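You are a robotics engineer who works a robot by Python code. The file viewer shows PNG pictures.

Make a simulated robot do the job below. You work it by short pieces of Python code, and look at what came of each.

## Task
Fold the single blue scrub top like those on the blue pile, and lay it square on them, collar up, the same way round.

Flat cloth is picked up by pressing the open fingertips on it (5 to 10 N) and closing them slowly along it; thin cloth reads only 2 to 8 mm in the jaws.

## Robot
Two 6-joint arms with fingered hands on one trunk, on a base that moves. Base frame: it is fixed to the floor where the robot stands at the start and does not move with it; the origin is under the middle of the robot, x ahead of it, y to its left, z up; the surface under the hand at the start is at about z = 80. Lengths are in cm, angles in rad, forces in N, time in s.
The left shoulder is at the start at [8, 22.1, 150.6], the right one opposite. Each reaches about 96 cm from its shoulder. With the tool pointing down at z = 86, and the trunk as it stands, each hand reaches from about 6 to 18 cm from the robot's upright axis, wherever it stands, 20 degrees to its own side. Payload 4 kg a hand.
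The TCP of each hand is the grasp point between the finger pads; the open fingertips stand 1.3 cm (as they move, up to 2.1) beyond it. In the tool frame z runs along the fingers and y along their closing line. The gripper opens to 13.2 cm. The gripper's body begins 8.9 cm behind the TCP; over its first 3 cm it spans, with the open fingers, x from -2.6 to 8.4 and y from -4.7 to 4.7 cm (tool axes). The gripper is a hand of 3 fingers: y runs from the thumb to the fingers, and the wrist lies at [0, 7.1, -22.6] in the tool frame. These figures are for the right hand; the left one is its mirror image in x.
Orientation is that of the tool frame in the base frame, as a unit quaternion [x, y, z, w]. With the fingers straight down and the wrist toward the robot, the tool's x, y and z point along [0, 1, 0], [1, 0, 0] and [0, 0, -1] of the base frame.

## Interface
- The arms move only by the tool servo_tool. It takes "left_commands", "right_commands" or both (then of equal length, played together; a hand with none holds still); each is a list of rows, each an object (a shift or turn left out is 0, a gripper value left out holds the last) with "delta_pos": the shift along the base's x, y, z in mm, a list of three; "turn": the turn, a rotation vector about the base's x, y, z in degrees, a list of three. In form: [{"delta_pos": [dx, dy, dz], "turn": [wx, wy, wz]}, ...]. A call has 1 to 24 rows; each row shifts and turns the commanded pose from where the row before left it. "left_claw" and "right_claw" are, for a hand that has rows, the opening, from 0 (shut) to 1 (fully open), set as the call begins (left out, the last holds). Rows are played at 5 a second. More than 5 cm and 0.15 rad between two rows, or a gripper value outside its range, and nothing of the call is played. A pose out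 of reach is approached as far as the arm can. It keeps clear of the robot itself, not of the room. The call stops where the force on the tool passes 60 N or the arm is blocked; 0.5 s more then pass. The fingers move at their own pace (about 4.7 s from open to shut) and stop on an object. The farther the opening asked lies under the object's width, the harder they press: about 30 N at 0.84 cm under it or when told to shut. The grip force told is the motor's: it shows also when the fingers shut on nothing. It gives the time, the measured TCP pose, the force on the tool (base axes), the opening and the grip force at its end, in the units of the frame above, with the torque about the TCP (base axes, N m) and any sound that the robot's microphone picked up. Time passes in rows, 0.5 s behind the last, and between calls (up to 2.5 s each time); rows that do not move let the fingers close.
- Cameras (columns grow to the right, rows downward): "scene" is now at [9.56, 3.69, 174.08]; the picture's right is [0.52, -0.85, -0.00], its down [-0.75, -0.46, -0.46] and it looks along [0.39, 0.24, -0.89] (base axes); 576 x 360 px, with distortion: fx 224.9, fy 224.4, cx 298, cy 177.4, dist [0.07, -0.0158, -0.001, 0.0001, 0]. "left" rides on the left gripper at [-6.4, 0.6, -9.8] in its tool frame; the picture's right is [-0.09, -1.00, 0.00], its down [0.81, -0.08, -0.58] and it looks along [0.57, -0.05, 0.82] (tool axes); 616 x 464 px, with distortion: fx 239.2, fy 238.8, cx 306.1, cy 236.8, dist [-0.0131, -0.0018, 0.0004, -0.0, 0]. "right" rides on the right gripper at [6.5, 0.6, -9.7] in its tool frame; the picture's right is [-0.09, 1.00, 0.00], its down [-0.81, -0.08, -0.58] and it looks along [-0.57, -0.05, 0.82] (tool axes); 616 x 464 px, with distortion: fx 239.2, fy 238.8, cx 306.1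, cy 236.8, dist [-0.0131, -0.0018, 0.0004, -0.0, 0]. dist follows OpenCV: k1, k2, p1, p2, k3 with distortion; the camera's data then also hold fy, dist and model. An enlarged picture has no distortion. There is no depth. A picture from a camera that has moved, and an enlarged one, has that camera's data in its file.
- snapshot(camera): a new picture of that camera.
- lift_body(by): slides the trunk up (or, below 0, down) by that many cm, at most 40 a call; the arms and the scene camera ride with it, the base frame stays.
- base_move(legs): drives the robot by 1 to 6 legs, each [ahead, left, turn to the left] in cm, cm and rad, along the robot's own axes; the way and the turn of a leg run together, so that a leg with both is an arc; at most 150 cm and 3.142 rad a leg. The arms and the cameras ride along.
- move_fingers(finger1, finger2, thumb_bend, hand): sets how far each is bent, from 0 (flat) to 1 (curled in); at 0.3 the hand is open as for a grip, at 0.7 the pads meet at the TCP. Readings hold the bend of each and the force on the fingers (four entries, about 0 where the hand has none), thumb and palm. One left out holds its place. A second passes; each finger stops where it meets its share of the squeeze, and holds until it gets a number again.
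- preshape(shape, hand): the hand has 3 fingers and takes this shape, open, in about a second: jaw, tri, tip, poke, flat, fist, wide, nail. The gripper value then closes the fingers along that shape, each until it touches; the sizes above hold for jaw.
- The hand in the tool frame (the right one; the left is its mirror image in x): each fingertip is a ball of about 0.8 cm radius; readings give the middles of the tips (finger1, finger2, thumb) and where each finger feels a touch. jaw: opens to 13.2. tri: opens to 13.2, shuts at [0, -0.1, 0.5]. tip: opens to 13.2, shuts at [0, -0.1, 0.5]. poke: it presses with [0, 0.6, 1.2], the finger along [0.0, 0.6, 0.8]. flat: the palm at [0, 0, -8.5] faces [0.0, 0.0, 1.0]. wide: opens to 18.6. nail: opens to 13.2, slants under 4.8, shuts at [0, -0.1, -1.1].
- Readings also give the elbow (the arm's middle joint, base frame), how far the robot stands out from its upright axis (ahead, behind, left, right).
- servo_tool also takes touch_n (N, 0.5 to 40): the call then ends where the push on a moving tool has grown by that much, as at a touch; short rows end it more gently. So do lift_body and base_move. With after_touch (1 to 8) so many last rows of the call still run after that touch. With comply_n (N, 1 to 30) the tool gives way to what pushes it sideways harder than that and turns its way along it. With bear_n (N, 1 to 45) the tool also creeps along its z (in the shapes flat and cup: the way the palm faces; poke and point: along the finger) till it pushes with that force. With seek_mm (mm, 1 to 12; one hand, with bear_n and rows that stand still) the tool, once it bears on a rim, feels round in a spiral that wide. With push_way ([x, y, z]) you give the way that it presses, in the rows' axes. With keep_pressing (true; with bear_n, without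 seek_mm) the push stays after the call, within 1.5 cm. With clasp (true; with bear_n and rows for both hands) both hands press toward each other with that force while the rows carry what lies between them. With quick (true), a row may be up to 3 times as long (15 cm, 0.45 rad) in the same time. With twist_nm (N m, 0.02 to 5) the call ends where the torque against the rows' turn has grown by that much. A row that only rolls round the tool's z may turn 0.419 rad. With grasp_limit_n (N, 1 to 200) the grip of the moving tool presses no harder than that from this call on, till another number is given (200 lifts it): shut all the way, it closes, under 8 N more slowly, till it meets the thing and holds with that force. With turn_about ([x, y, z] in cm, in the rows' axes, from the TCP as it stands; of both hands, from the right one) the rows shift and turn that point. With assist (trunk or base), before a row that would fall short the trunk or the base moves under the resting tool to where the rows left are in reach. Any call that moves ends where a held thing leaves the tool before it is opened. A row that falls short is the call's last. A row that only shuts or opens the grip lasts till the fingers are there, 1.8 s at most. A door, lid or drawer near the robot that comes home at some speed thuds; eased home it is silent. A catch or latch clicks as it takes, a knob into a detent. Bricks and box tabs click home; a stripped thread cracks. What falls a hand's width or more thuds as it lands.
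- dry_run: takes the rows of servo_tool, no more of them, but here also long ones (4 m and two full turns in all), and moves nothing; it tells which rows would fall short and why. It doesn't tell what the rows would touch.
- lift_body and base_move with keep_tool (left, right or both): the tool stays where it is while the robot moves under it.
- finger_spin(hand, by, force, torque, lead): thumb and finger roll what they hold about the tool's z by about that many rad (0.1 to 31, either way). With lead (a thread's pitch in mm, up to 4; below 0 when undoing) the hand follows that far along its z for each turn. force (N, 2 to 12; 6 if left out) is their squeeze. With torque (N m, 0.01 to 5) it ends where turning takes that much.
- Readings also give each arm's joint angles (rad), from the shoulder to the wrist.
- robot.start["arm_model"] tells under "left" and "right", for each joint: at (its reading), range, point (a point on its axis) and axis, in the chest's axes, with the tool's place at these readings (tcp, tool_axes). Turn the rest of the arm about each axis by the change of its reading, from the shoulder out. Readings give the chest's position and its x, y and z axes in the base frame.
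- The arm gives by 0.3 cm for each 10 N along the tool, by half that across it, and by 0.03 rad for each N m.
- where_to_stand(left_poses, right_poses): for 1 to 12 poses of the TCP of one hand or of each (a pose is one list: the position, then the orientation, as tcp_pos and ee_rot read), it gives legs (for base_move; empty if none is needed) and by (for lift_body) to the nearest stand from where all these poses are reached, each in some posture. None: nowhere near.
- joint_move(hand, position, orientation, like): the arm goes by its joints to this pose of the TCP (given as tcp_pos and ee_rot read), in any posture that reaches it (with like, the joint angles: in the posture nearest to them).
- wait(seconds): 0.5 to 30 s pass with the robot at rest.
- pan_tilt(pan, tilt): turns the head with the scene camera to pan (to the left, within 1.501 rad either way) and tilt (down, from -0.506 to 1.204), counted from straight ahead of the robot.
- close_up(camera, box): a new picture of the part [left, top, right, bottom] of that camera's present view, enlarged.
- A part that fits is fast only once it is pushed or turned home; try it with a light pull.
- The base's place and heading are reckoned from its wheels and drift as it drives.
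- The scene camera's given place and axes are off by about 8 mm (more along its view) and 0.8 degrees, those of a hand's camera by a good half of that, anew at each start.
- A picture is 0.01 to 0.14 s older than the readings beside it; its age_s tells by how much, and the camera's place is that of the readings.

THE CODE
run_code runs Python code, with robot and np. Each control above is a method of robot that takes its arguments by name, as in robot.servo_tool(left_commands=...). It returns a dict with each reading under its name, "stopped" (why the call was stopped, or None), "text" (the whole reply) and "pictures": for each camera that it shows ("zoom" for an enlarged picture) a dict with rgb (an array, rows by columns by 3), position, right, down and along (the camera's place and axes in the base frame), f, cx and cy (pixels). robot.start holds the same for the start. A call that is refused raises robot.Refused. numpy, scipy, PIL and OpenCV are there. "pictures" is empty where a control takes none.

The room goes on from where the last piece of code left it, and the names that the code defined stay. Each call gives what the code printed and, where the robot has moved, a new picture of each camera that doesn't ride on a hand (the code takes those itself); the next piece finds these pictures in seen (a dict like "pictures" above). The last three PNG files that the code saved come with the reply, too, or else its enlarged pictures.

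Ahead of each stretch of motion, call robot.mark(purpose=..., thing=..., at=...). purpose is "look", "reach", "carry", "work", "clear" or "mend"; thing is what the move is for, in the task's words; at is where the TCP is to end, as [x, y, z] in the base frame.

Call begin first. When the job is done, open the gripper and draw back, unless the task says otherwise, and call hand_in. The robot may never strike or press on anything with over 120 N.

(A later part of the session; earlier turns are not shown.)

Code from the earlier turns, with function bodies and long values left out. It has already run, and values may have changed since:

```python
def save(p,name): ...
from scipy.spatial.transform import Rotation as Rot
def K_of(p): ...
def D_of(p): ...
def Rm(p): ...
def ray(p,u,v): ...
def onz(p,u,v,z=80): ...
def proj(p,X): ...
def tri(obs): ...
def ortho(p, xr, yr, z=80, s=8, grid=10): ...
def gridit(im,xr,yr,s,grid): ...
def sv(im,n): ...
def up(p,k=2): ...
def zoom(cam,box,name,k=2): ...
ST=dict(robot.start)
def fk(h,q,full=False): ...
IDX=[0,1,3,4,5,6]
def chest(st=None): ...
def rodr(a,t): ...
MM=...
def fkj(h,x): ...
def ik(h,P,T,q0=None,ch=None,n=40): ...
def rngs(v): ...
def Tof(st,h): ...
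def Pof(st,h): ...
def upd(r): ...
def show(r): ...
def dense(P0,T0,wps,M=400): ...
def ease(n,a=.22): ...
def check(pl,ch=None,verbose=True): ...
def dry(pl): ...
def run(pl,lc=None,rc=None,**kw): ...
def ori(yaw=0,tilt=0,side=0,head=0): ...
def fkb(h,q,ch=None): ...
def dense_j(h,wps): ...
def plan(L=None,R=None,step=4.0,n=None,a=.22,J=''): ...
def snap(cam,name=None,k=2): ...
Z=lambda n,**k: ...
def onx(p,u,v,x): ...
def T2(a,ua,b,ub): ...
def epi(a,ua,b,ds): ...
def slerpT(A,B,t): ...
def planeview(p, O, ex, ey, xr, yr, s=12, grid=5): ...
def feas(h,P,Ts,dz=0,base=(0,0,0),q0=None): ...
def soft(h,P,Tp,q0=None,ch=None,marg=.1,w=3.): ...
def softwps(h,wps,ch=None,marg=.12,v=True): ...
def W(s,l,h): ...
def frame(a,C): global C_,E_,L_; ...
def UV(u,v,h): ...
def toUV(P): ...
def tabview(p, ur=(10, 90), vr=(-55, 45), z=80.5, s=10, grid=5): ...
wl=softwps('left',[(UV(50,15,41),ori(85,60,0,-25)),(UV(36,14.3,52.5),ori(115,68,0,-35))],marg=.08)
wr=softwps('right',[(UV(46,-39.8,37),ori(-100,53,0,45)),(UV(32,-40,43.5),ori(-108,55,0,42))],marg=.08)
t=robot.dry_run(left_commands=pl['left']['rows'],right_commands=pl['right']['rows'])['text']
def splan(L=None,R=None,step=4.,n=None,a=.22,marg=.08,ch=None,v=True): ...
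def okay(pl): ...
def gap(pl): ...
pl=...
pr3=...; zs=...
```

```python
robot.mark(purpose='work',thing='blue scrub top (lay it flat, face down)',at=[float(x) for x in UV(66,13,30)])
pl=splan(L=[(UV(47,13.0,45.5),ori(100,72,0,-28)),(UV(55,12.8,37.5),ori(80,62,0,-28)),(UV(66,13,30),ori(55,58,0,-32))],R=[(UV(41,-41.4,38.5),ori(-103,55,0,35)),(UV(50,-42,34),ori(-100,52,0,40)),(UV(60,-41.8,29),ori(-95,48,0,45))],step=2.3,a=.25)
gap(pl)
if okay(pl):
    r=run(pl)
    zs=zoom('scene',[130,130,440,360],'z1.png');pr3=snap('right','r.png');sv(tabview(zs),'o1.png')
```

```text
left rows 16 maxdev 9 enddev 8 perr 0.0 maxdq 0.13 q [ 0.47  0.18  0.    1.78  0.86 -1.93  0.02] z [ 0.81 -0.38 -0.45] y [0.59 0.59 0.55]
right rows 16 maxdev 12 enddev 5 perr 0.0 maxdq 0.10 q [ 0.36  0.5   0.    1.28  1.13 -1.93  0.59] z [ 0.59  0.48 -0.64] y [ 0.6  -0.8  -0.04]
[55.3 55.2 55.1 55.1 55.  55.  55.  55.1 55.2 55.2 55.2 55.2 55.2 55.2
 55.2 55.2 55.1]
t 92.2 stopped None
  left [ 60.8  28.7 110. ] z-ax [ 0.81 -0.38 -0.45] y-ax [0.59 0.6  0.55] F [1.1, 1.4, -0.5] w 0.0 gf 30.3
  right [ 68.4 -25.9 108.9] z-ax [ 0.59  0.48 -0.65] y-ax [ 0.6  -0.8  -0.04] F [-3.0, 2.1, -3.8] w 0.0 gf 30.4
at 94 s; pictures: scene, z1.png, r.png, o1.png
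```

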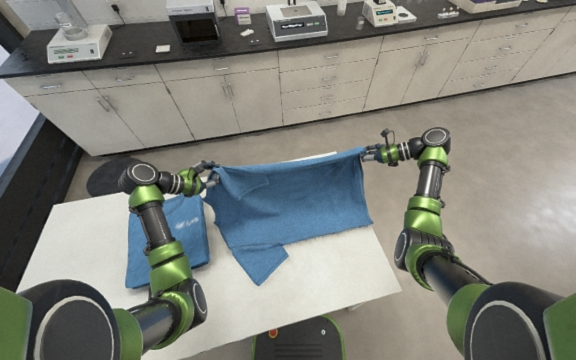

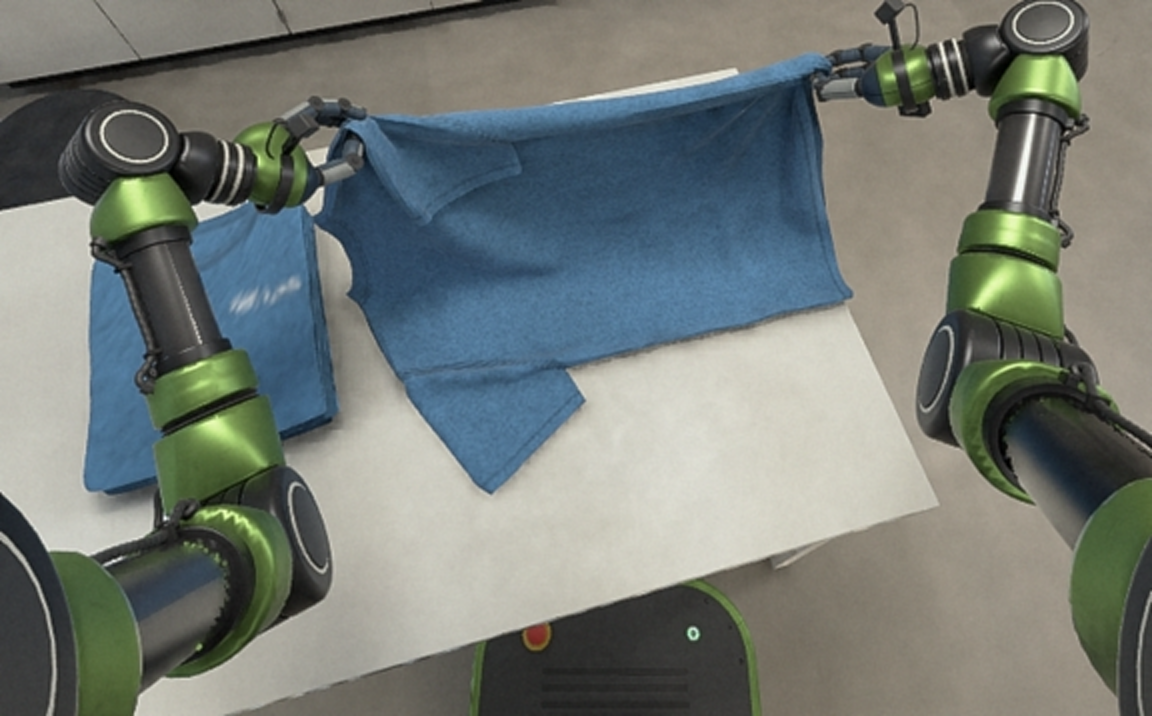

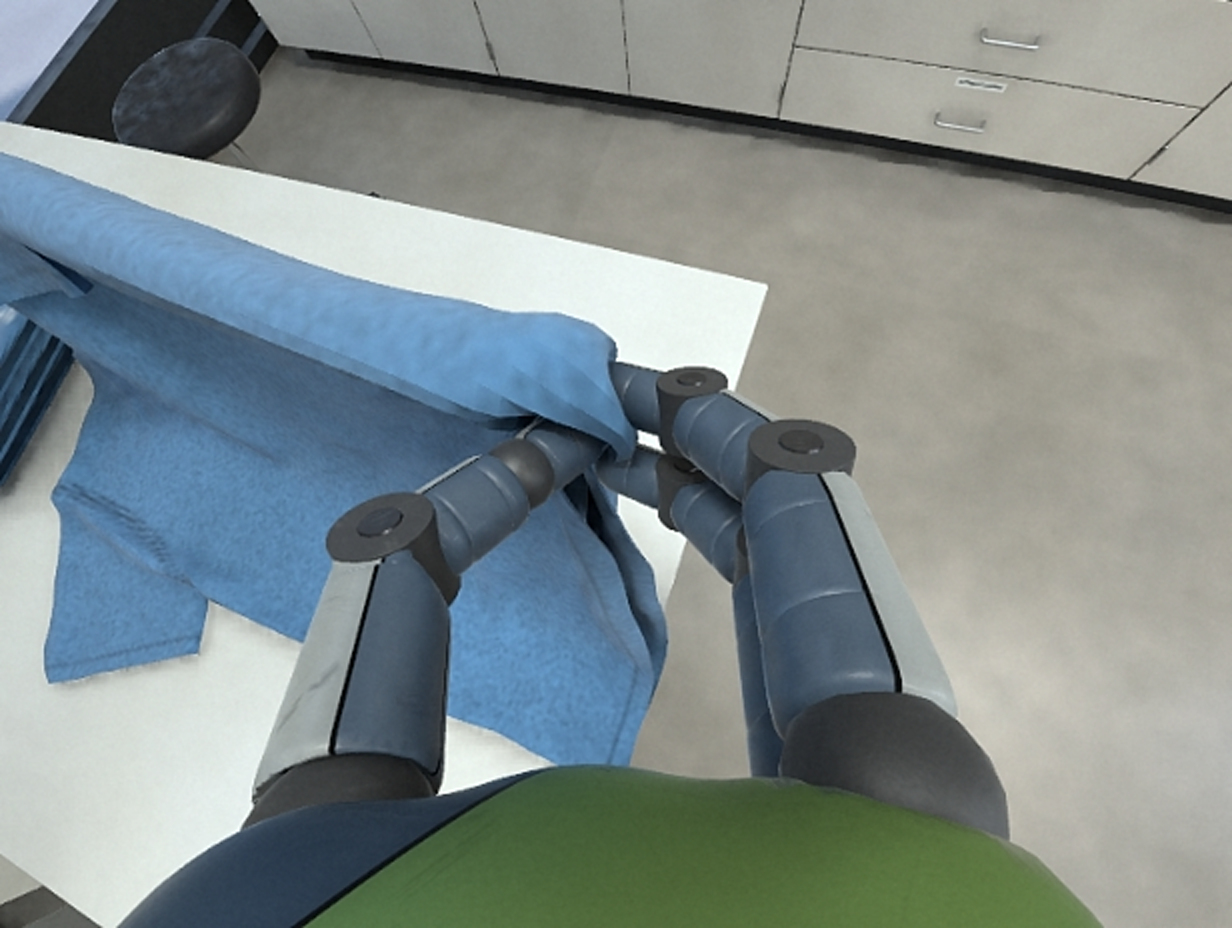

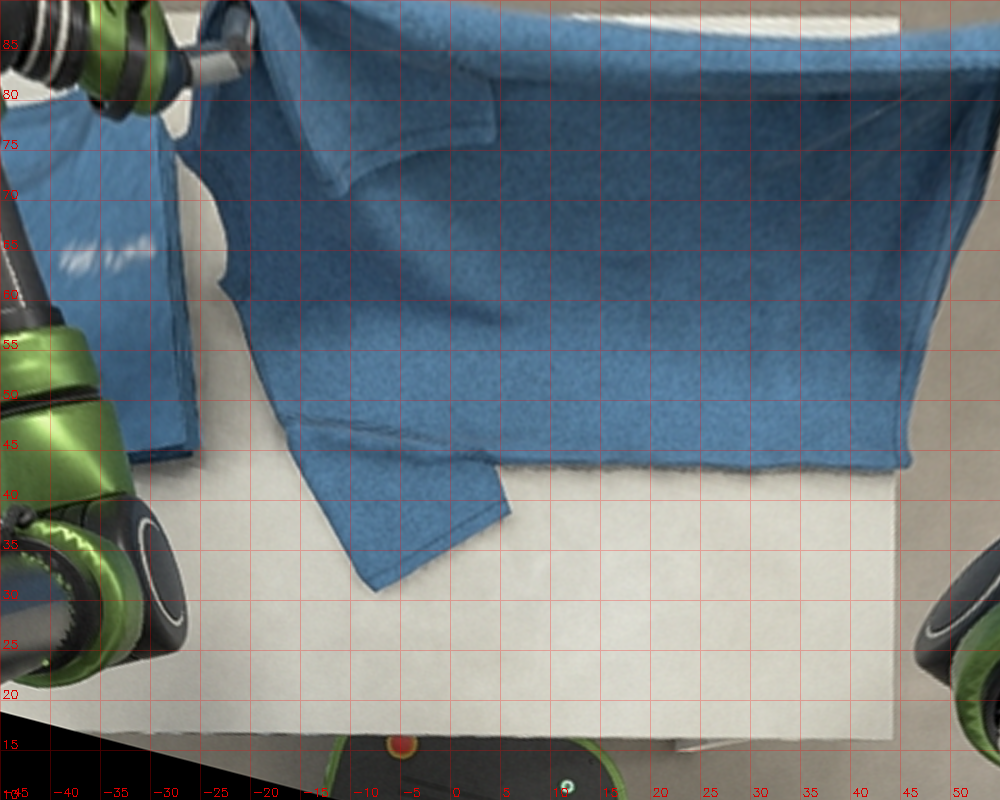

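```python
pl3=snap('left','l.png')
def mkch(dz=0,b=(0,0,0)): return (np.array([b[0]+.45,b[1],150.6+dz]),Rot.from_euler('z',b[2],degrees=True).as_matrix())
for dz,bx in [(-10,0),(-16,0),(-22,0),(-10,8),(-10,12),(-16,8)]:
    ch=mkch(dz,(bx,0,0));o=[]
    for h,P,T in [('left',UV(66,13,15),ori(0,55,0,-76)),('left',UV(79,13,7),ori(0,50,0,-76)),('left',UV(75,13,2.5),ori(0,45,0,-76)),('right',UV(70,-42,15),ori(-60,35,0,60)),('right',UV(81,-42,5),ori(-60,35,0,60)),('right',UV(77,-42,2),ori(-60,35,0,60))]:
        q,T2_,e,an=soft(h,P,T,ch=ch,marg=.08);o.append('%.1f/%2.0f'%(e,an))
    print(dz,bx,o)
```

```text
-10 0 ['0.0/ 0', '0.0/ 6', '0.0/ 1', '0.0/10', '2.5/61', '1.1/58']
-16 0 ['0.0/ 7', '0.0/ 0', '0.0/ 0', '0.0/ 5', '0.0/50', '0.0/38']
-22 0 ['0.0/16', '0.0/ 0', '0.0/ 0', '0.0/28', '0.0/37', '0.0/29']
-10 8 ['0.0/ 3', '0.0/ 0', '0.0/ 0', '0.0/21', '0.0/29', '0.0/23']
-10 12 ['0.0/ 6', '0.0/ 0', '0.0/ 0', '0.0/25', '0.0/17', '0.0/12']
-16 8 ['0.0/13', '0.0/ 0', '0.0/ 0', '0.0/30', '0.0/20', '0.0/14']
at 97 s; pictures: l.png
```

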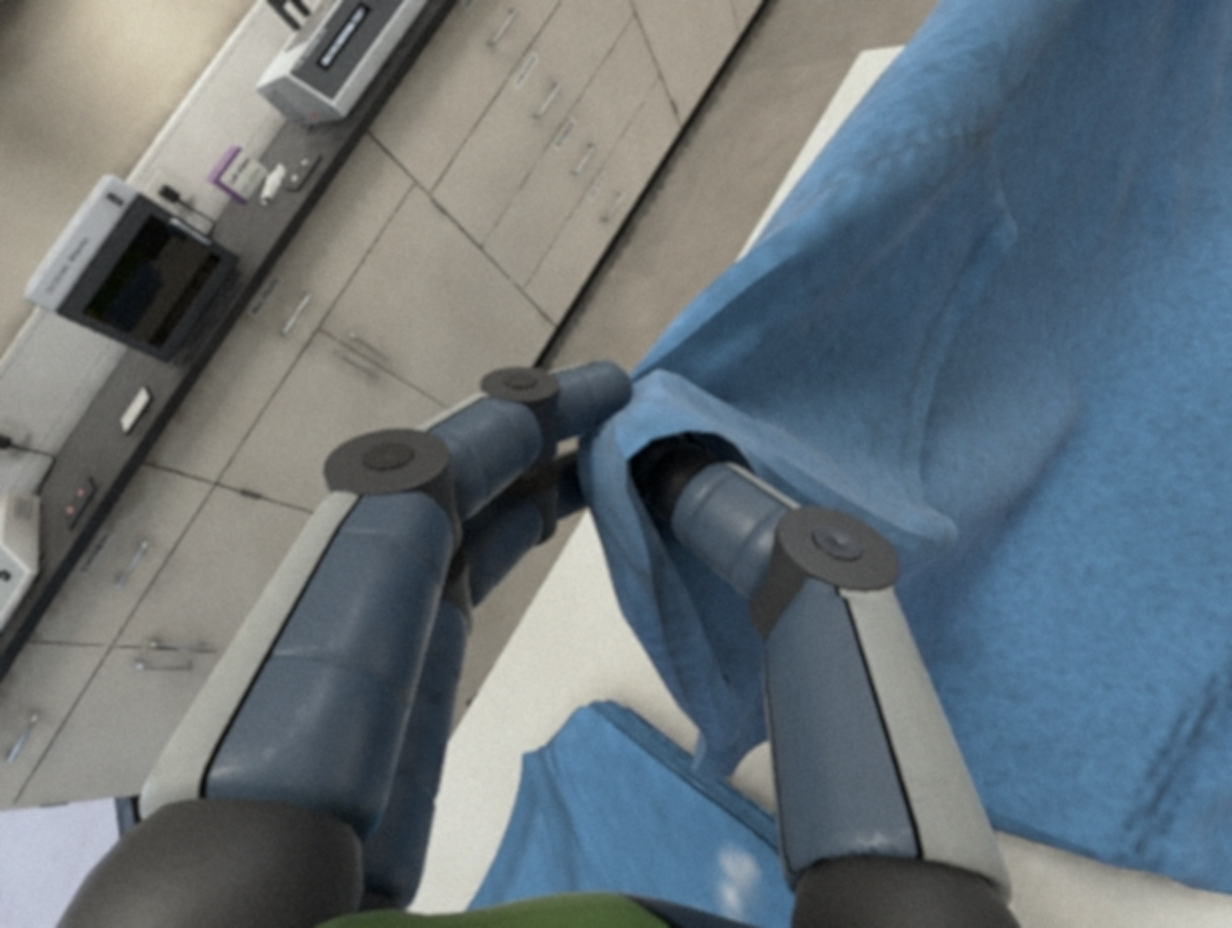

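```python
robot.mark(purpose='work',thing='blue scrub top (fold far side in)',at=[float(x) for x in UV(75,13,2.5)])
r=robot.lift_body(by=-10);upd(r)
r=robot.base_move(legs=[[10.7,2.7,0]]);show(r);print(r['robot x, y, heading'],r['chest position'])
print(toUV(Pof(ST,'left')),toUV(Pof(ST,'right')))
sc=snap('scene');zs=zoom('scene',[130,130,440,360],'z1.png');pr3=snap('right','r.png');pl3=snap('left');sv(tabview(zs,ur=(20,100)),'o1.png')
```

```text
t 101.4 stopped None
  left [ 71.2  31.3 100. ] z-ax [ 0.81 -0.38 -0.45] y-ax [0.59 0.6  0.55] F [1.1, 1.7, -0.5] w 0.0 gf 30.1
  right [ 78.9 -23.3  99. ] z-ax [ 0.6   0.48 -0.65] y-ax [ 0.6  -0.8  -0.04] F [-3.1, 2.3, -3.9] w 0.0 gf 30.0
[10.67, 2.91, -0.009] [10.78, 2.6, 140.66]
[76.74864928 12.85579375 20.04      ] [ 70.79530015 -41.97927198  18.98      ]
at 102 s; pictures: scene, z1.png, r.png, o1.png
```

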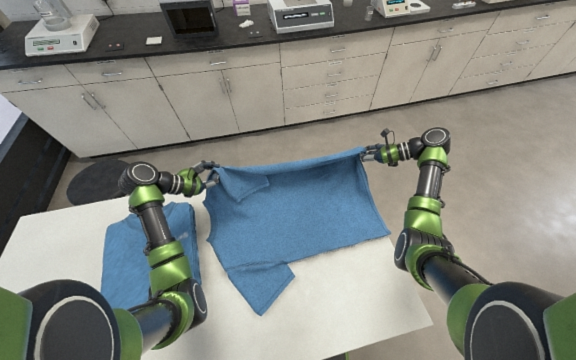

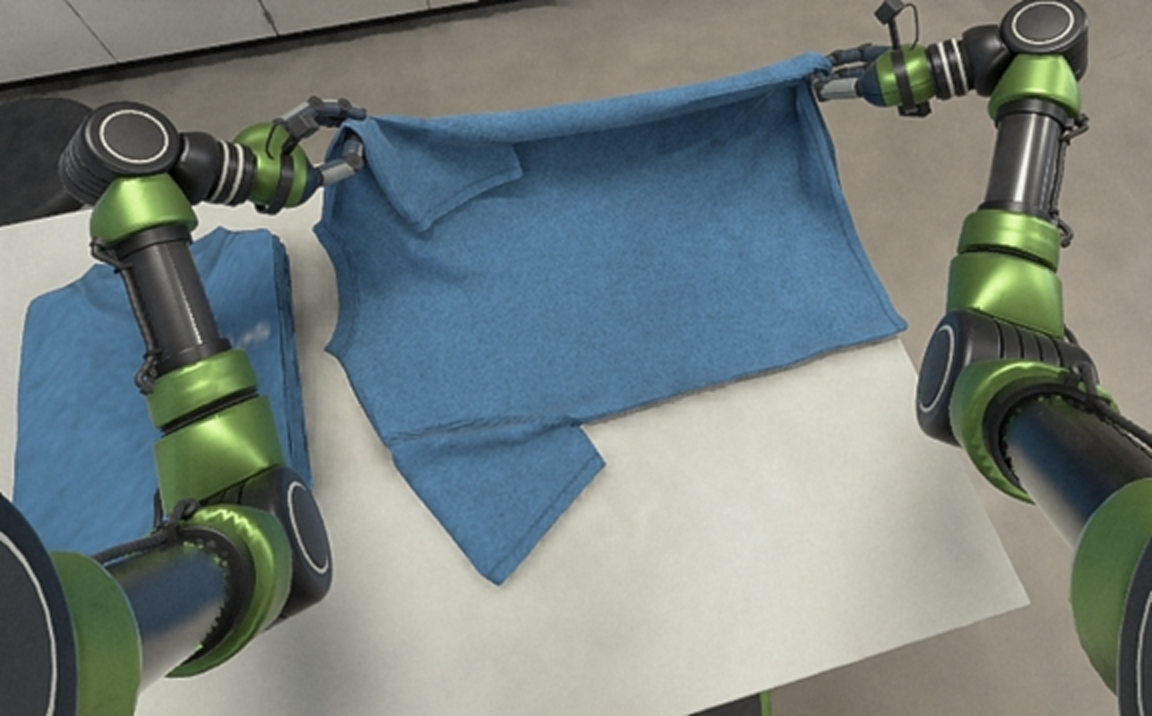

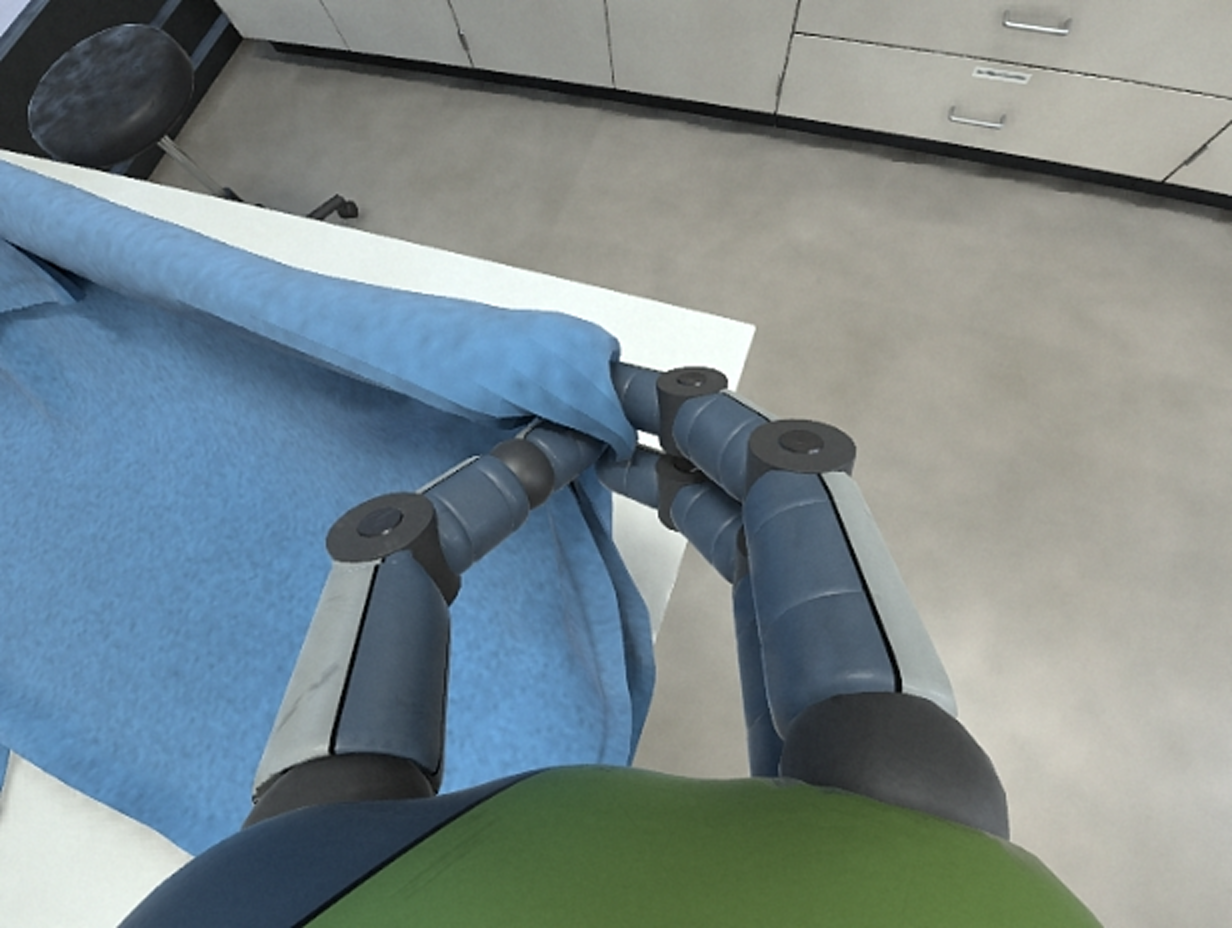

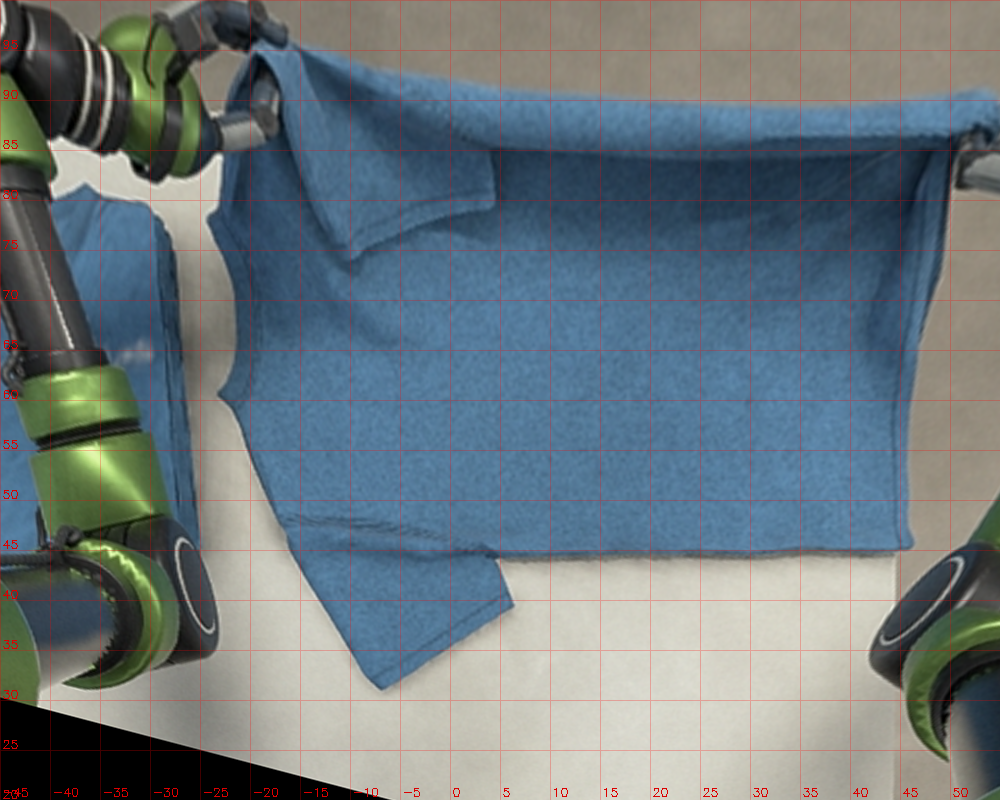

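```python
pl=splan(L=[(UV(68.5,13.0,16.5),ori(0,55,0,-72))],R=[(UV(71,-43.0,16),ori(-62,38,0,58))],step=2.0,a=.25)
gap(pl)
if okay(pl):
    r=run(pl)
    zs=zoom('scene',[130,130,440,360],'z1.png');pr3=snap('right','r.png');pl3=snap('left','l.png')
```

```text
left rows 23 maxdev 8 enddev 5 perr 0.0 maxdq 0.09 q [ 0.45  0.17  0.    1.82  0.32 -1.93 -1.58] z [ 0.31 -0.78 -0.55] y [ 0.12 -0.54  0.83]
right rows 23 maxdev 23 enddev 23 perr 0.0 maxdq 0.05 q [ 0.31  0.47  0.    1.35  0.6  -1.93 -0.19] z [ 0.66  0.45 -0.6 ] y [ 0.75 -0.32  0.58]
[55.2 55.2 55.2 55.2 55.2 55.2 55.2 55.3 55.3 55.3 55.4 55.4 55.5 55.5
 55.6 55.6 55.7 55.8 55.8 55.9 56.  56.  56.  56.1]
t 107.5 stopped None
  left [63.4 29.5 96.5] z-ax [ 0.31 -0.77 -0.55] y-ax [ 0.12 -0.54  0.83] F [0.9, 0.9, 0.0] w 0.0 gf 30.1
  right [ 79.4 -24.2  96. ] z-ax [ 0.66  0.45 -0.6 ] y-ax [ 0.75 -0.32  0.58] F [-3.1, 3.2, -4.0] w 0.0 gf 29.9
at 108 s; pictures: scene, z1.png, r.png, l.png
```

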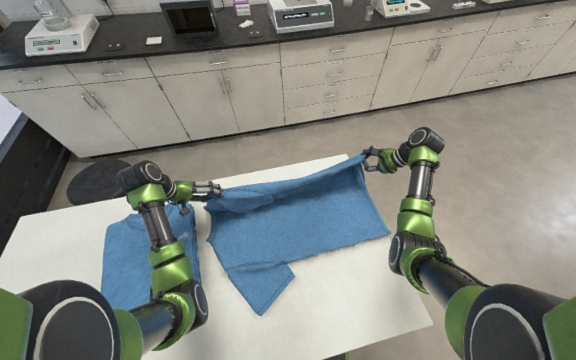

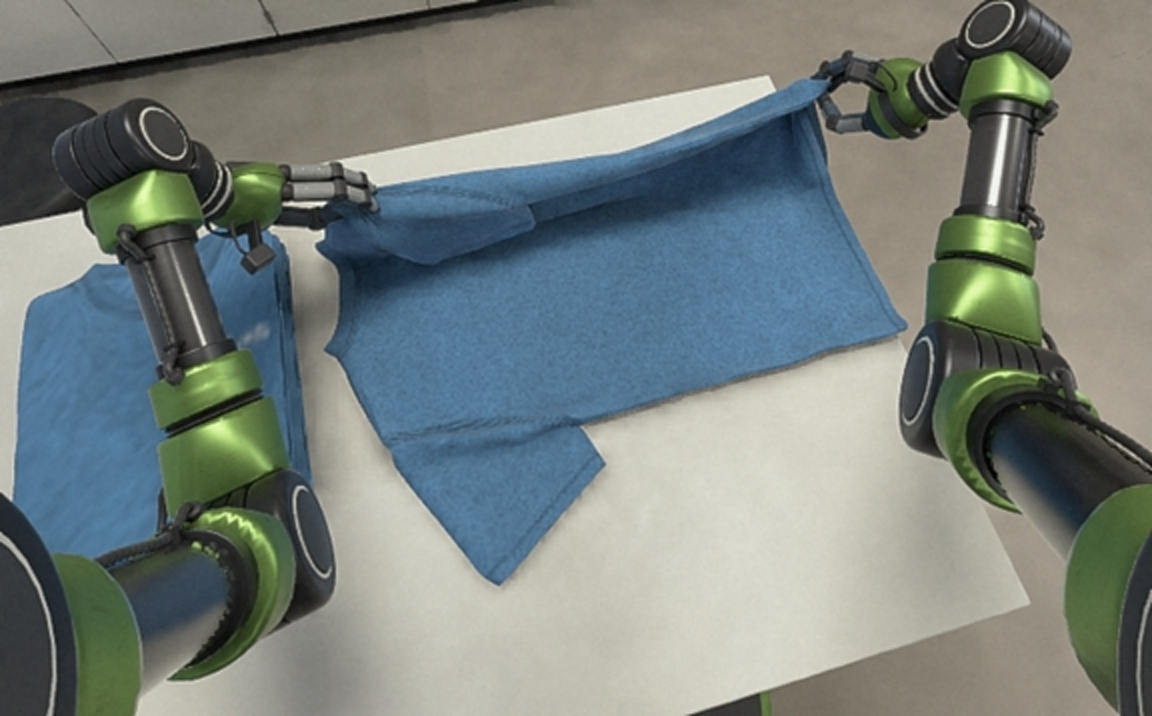

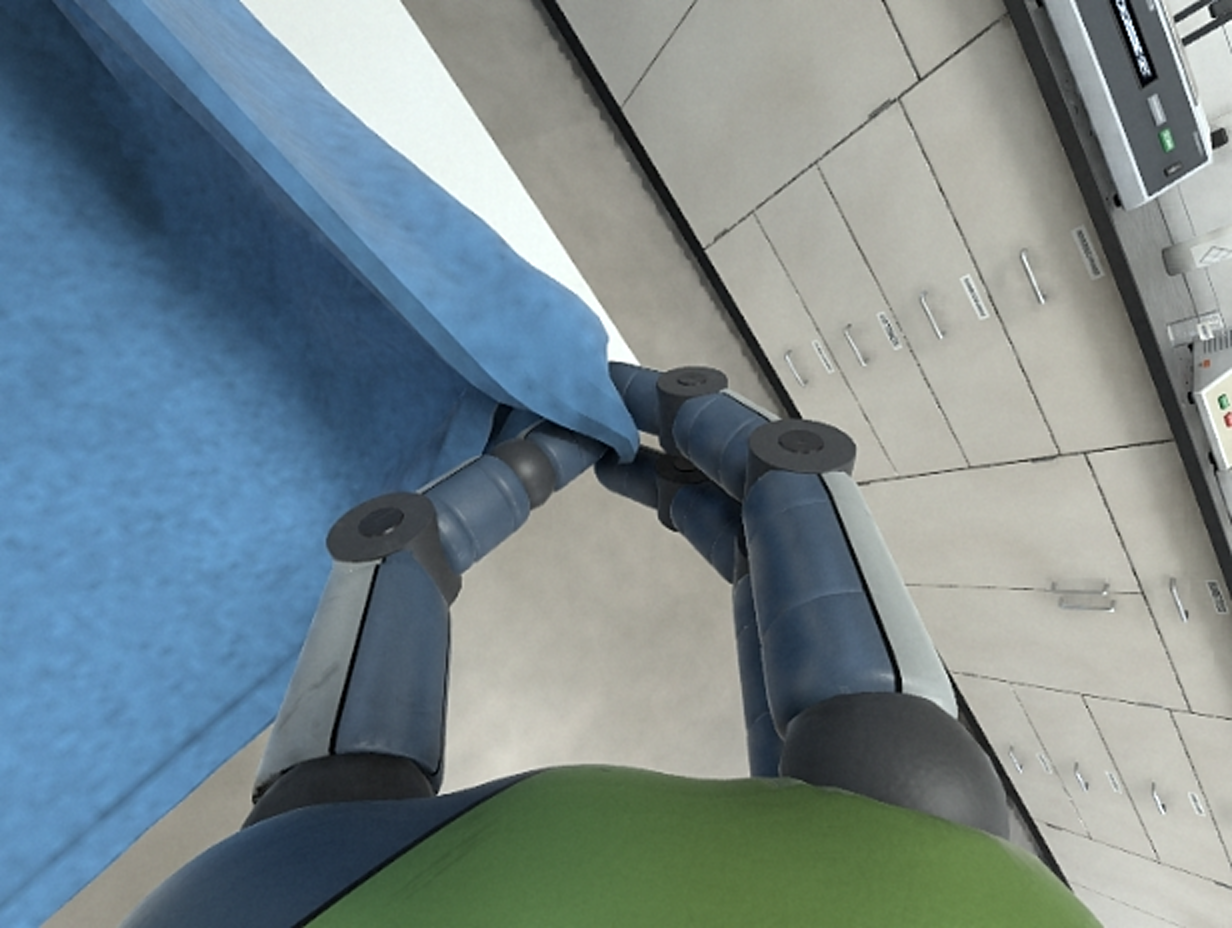

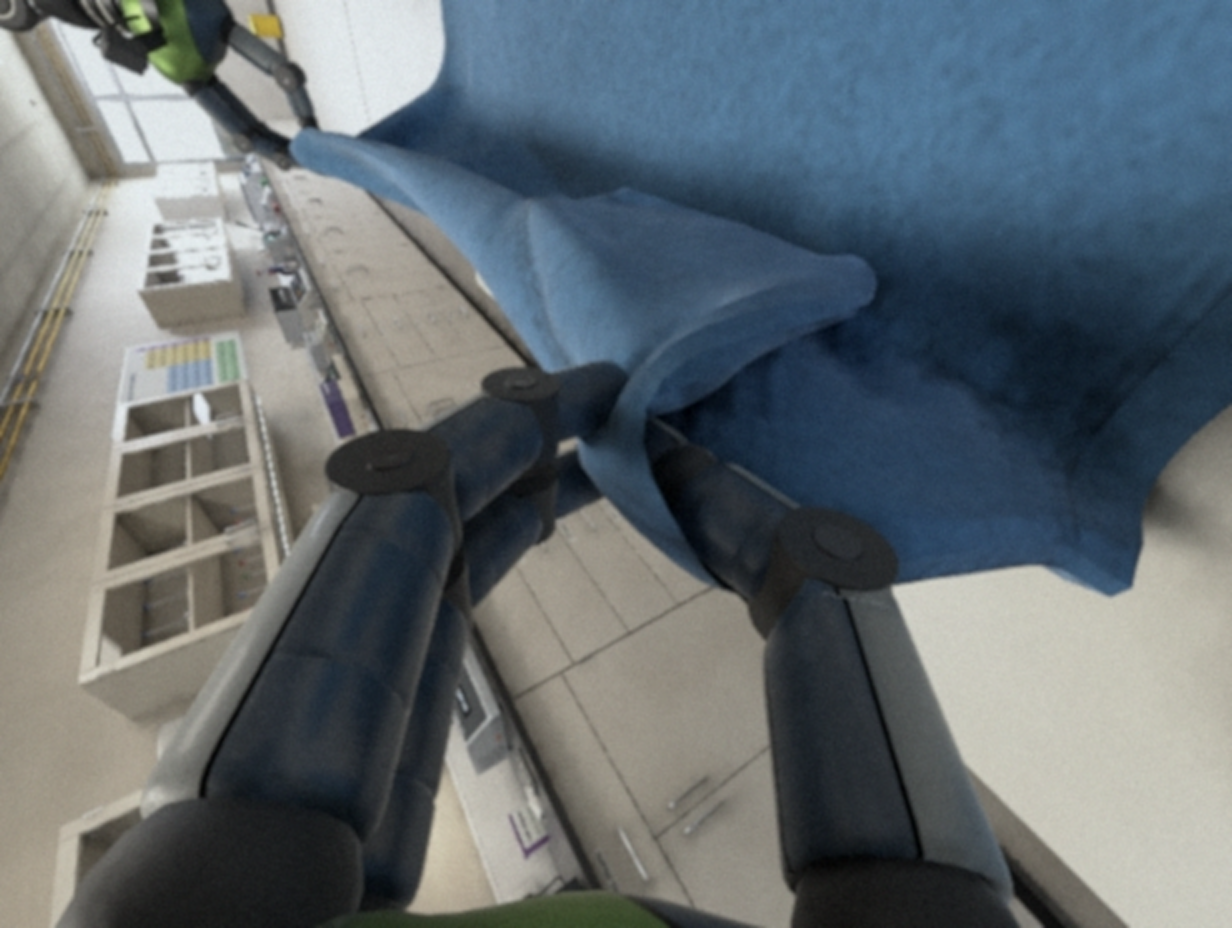

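```python
pl=splan(L=[(UV(70.5,13.2,12.5),ori(0,54,0,-74)),(UV(75.5,13.4,8),ori(0,52,0,-76)),(UV(77.8,13.4,5.2),ori(0,50,0,-76)),(UV(76.3,13.4,3.0),ori(0,48,0,-76))],
         R=[(UV(74.5,-43.5,12),ori(-62,38,0,58)),(UV(78,-43.8,7.5),ori(-62,36,0,58)),(UV(79.5,-43.8,4.6),ori(-62,35,0,58)),(UV(77.8,-43.8,2.6),ori(-62,35,0,58))],step=1.4,a=.2)
gap(pl)
if okay(pl):
    r=run(pl)
    zs=zoom('scene',[130,130,440,360],'z1.png');pr3=snap('right');pl3=snap('left','l.png');sv(tabview(zs,ur=(20,100),z=81),'o1.png')
    print(toUV(Pof(ST,'left')),toUV(Pof(ST,'right')))
```

```text
left rows 59 maxdev 0 enddev 0 perr 0.0 maxdq 0.02 q [ 0.37  0.42  0.    1.13  0.14 -1.56 -1.69] z [ 0.18 -0.72 -0.67] y [ 0.16 -0.65  0.74]
right rows 59 maxdev 22 enddev 20 perr 0.0 maxdq 0.42 q [ 0.19  0.93  0.    0.21  0.37 -1.31 -0.33] z [ 0.58  0.29 -0.76] y [ 0.81 -0.22  0.54]
[56.1 56.1 56.1 56.1 56.1 56.1 56.1 56.1 56.1 56.2 56.2 56.2 56.2 56.3
 56.3 56.4 56.4 56.4 56.5 56.5 56.5 56.6 56.6 56.7 56.7 56.7 56.8 56.8
 56.8 56.9 56.9 57.  57.  57.  57.1 57.1 57.1 57.1 57.2 57.2 57.2 57.2
 57.2 57.2 57.2 57.2 57.2 57.2 57.2 57.2 57.2 57.2 57.2 57.2 57.2 57.2
 57.2 57.2 57.2 57.2]
Traceback (most recent call last):
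  File "code49", line 6, in <module>
    r=run(pl)
  File "code7", line 75, in run
    r=robot.servo_tool(**a,**kw);upd(r)
Refused: row 6 steps farther than a row can; nothing moved
at 112 s; pictures: scene
```

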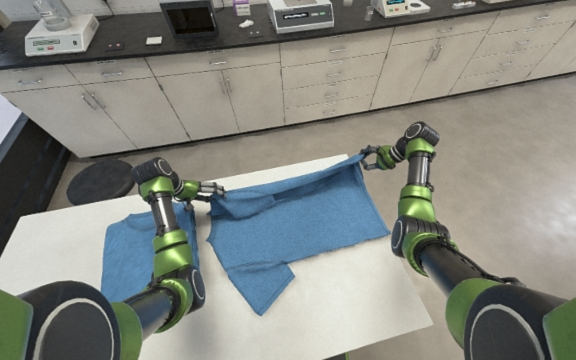

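```python
print(toUV(Pof(ST,'left')),toUV(Pof(ST,'right')),Tof(ST,'right').round(2),ST['right_joint angles'])
def Tzy(z,y):
    z=np.array(z,float);z/=np.linalg.norm(z);y=np.array(y,float);y-=z*(y@z);y/=np.linalg.norm(y);return np.array([np.cross(y,z),y,z]).T
for P in [UV(78,-43.8,7.5),UV(79.5,-43.8,4.6),UV(77.8,-43.8,2.6)]:
    for z,y in [((.6,.45,-.66),(.75,-.32,.58)),((.68,.35,-.64),(.7,-.3,.6)),((.68,.35,-.64),(.65,-.55,.4)),((.72,.25,-.65),(.65,-.45,.55))]:
        q,E=ik('right',P,Tzy(z,y),n=100);print(toUV(P).round(0),z,y,round(E,2),q.round(2))
```

```text
[70.99665663 13.19723258 11.76      ] [ 72.70017974 -43.33807063  14.19      ] [[-0.06  0.81  0.59]
 [ 0.83 -0.28  0.48]
 [ 0.55  0.52 -0.65]] [0.3, 0.564, 0.0, 1.169, 0.569, -1.941, -0.241]
[ 78. -44.   8.] (0.6, 0.45, -0.66) (0.75, -0.32, 0.58) 0.0 [ 0.25  0.82  0.    0.52  0.52 -1.55 -0.39]
[ 78. -44.   8.] (0.68, 0.35, -0.64) (0.7, -0.3, 0.6) 0.0 [ 0.23  0.66  0.    0.82  0.48 -1.54 -0.27]
[ 78. -44.   8.] (0.68, 0.35, -0.64) (0.65, -0.55, 0.4) 0.0 [ 0.26  0.68  0.    0.73  0.69 -1.55 -0.08]
[ 78. -44.   8.] (0.72, 0.25, -0.65) (0.65, -0.45, 0.55) 0.0 [ 0.21  0.6   0.    0.92  0.53 -1.52 -0.06]
[ 79. -44.   5.] (0.6, 0.45, -0.66) (0.75, -0.32, 0.58) 1.89 [ 0.24  0.83  0.    0.43  0.51 -1.48 -0.41]
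[ 79. -44.   5.] (0.68, 0.35, -0.64) (0.7, -0.3, 0.6) 0.0 [ 0.22  0.79  0.    0.49  0.49 -1.36 -0.36]
[ 79. -44.   5.] (0.68, 0.35, -0.64) (0.65, -0.55, 0.4) 0.21 [ 0.25  0.82  0.    0.38  0.71 -1.38 -0.2 ]
[ 79. -44.   5.] (0.72, 0.25, -0.65) (0.65, -0.45, 0.55) 0.02 [ 0.2   0.69  0.    0.67  0.54 -1.38 -0.13]
[ 78. -44.   3.] (0.6, 0.45, -0.66) (0.75, -0.32, 0.58) 1.68 [ 0.25  0.8   0.    0.43  0.51 -1.46 -0.44]
[ 78. -44.   3.] (0.68, 0.35, -0.64) (0.7, -0.3, 0.6) 0.0 [ 0.23  0.74  0.    0.52  0.49 -1.35 -0.37]
[ 78. -44.   3.] (0.68, 0.35, -0.64) (0.65, -0.55, 0.4) 0.09 [ 0.26  0.86  0.    0.23  0.72 -1.31 -0.29]
[ 78. -44.   3.] (0.72, 0.25, -0.65) (0.65, -0.45, 0.55) 0.0 [ 0.21  0.65  0.    0.68  0.54 -1.36 -0.15]
at 112 s; pictures: none, as the robot has not moved
```

```python
TRf=Tzy((.69,.34,-.64),(.68,-.35,.58))
pl=plan(L=[(UV(75.5,13.4,8),ori(0,52,0,-76)),(UV(77.8,13.4,5.2),ori(0,50,0,-76)),(UV(76.3,13.4,3.0),ori(0,48,0,-76))],
        R=[(UV(77.5,-43.8,8),TRf),(UV(79.3,-43.8,4.8),TRf),(UV(77.8,-43.8,2.7),TRf)],step=1.5,a=.2)
check(pl);gap(pl)
if okay(pl):
    r=run(pl)
    zs=zoom('scene',[130,130,440,360],'z1.png');pr3=snap('right');pl3=snap('left','l.png');sv(tabview(zs,ur=(20,100),z=81),'o1.png')
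    print(toUV(Pof(ST,'left')),toUV(Pof(ST,'right')))
```

```text
left rows 10 bad [] maxdq 0.08 qend [ 0.37  0.41  0.    1.13  0.14 -1.57 -1.69]
right rows 10 bad [] maxdq 0.16 qend [ 0.23  0.72  0.    0.54  0.53 -1.36 -0.33]
[56.6 56.7 56.9 57.  57.1 57.2 57.2 57.2 57.2 57.2 57.2]
t 115.6 stopped None
  left [70.8 31.7 83. ] z-ax [ 0.18 -0.72 -0.67] y-ax [ 0.16 -0.65  0.74] F [0.0, 0.6, 0.4] w 0.0 gf 30.2
  right [ 86.1 -23.4  82.6] z-ax [ 0.69  0.34 -0.64] y-ax [ 0.72 -0.35  0.59] F [-3.3, 2.0, -3.3] w 0.0 gf 30.6
[76.36929094 13.35407806  3.02      ] [ 77.74131717 -43.75751484   2.64      ]
at 116 s; pictures: scene, z1.png, l.png, o1.png
```

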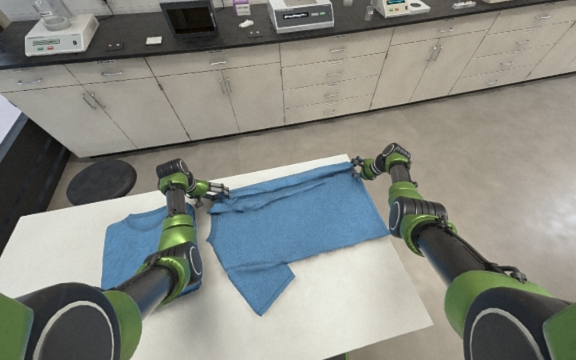

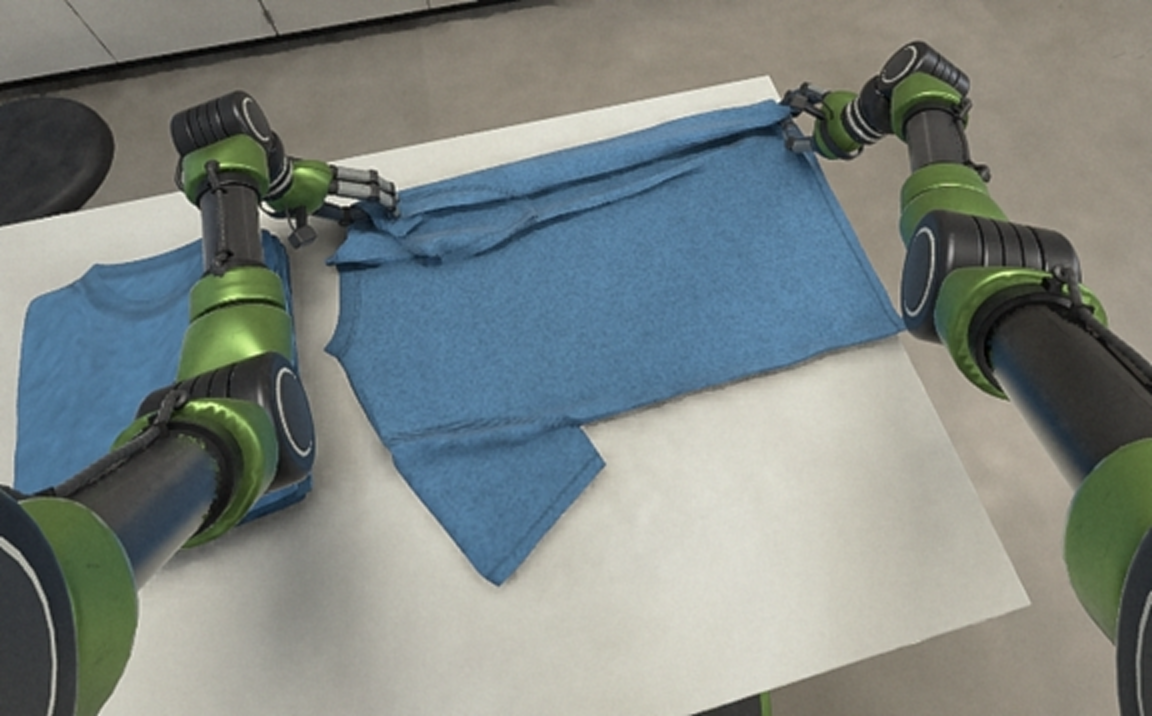

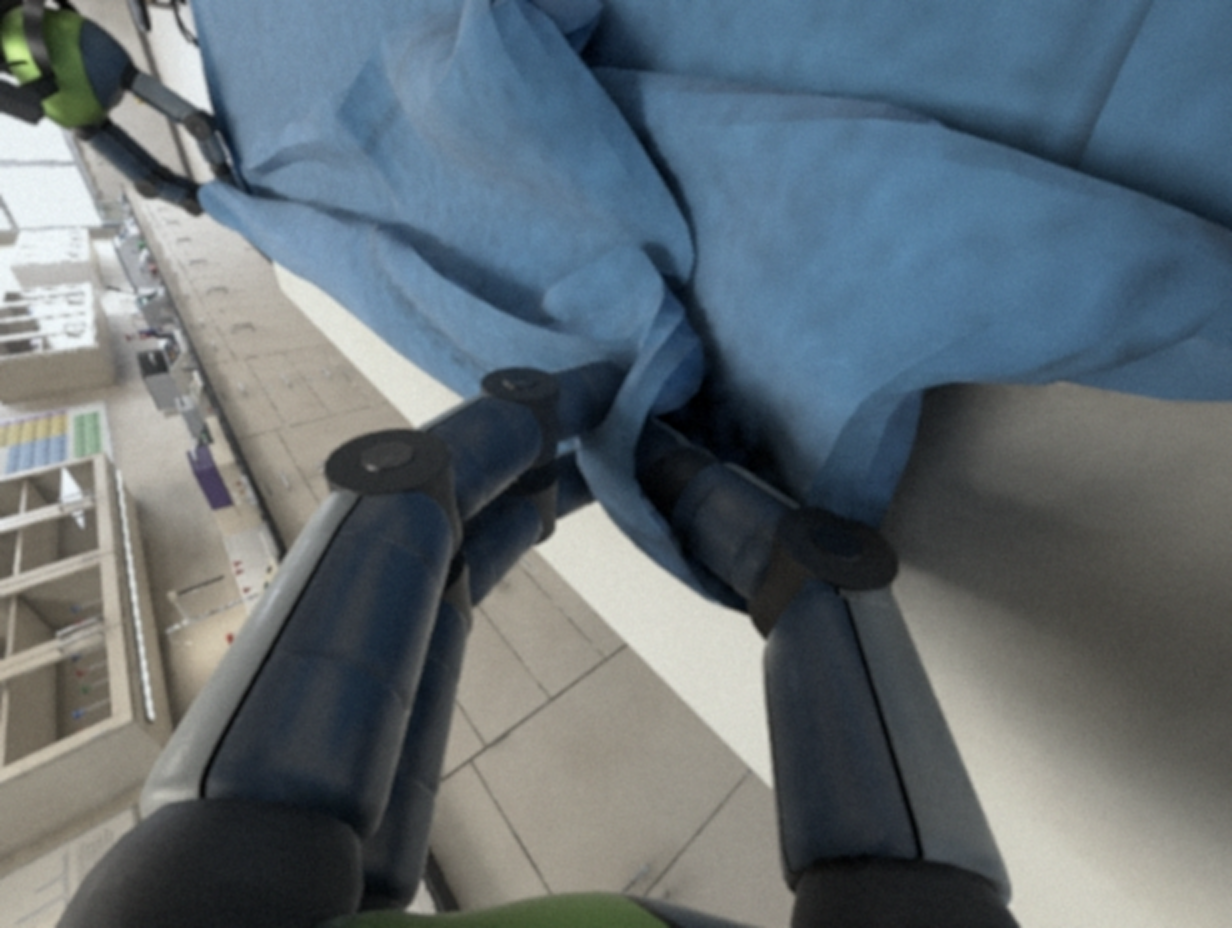

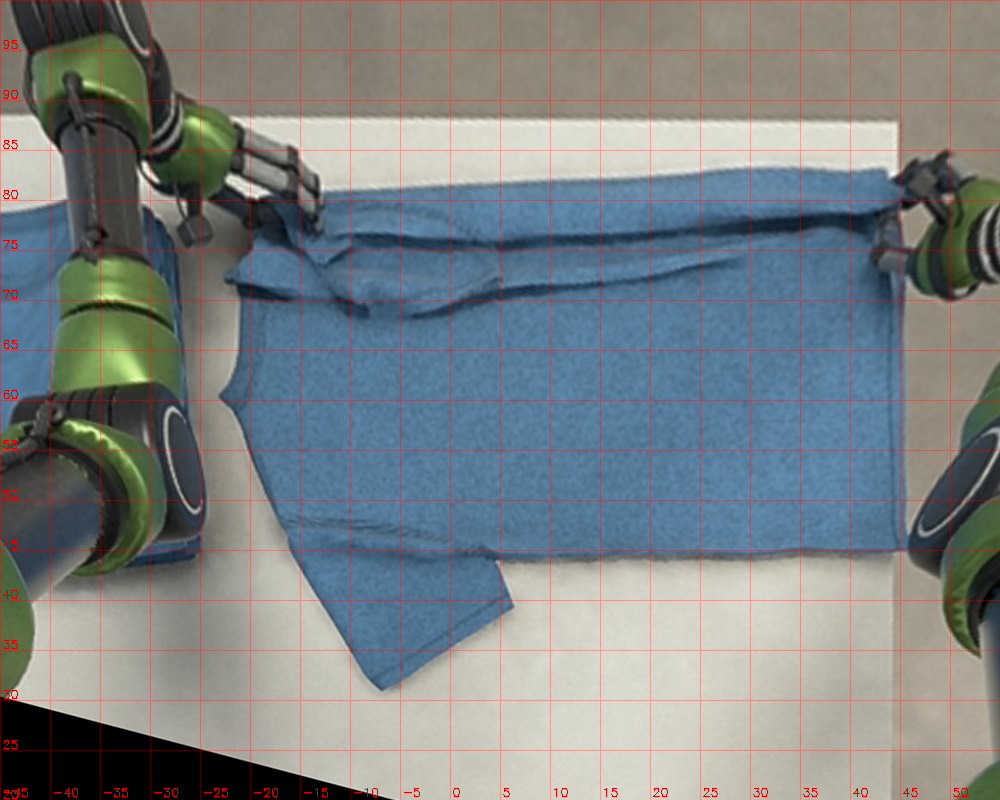

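```python
TRg=Tzy((.76,.24,-.60),(.62,-.42,.62))
plA=plan(L=[(UV(76.5,12.9,11),ori(0,53,0,-72)),(UV(76.5,12.1,19.5),ori(0,57,0,-66))],R=[(UV(79.3,-43.6,9.5),TRg)],step=2,a=.3)
check(plA);gap(plA)
for P in (UV(82,-43.8,6),UV(81.5,-43.8,6.5)): print(ik('right',P,TRg,n=100))
if okay(plA):
    robot.mark(purpose='mend',thing='blue scrub top (pleat under the far flap)',at=[float(x) for x in UV(76,13.4,3)])
    r=run(plA)
    zs=zoom('scene',[130,130,440,360],'z1.png');pl3=snap('left','l.png')
```

```text
left rows 10 bad [] maxdq 0.06 qend [ 0.41  0.39  0.    1.6   0.32 -1.96 -1.42]
right rows 10 bad [] maxdq 0.07 qend [ 0.2   0.58  0.    0.99  0.51 -1.5  -0.07]
[57.1 57.1 57.  57.  56.9 56.8 56.8 56.7 56.7 56.7 56.7]
(array([ 0.18088515,  0.7307626 ,  0.        ,  0.61735667,  0.52907961,
       -1.29438558, -0.17007781]), np.float64(0.012293361007519463))
(array([ 0.18440654,  0.69487896,  0.        ,  0.69852536,  0.52320534,
       -1.33527465, -0.14969394]), np.float64(0.013028828001187836))
t 118.0 stopped None
  left [71.1 30.5 99.5] z-ax [ 0.34 -0.76 -0.55] y-ax [ 0.22 -0.5   0.84] F [0.4, 1.1, -0.2] w 0.0 gf 29.9
  right [ 87.5 -22.8  89.5] z-ax [ 0.76  0.24 -0.61] y-ax [ 0.64 -0.43  0.63] F [-3.0, 2.1, -4.2] w 0.0 gf 29.8
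at 118 s; pictures: scene, z1.png, l.png
```

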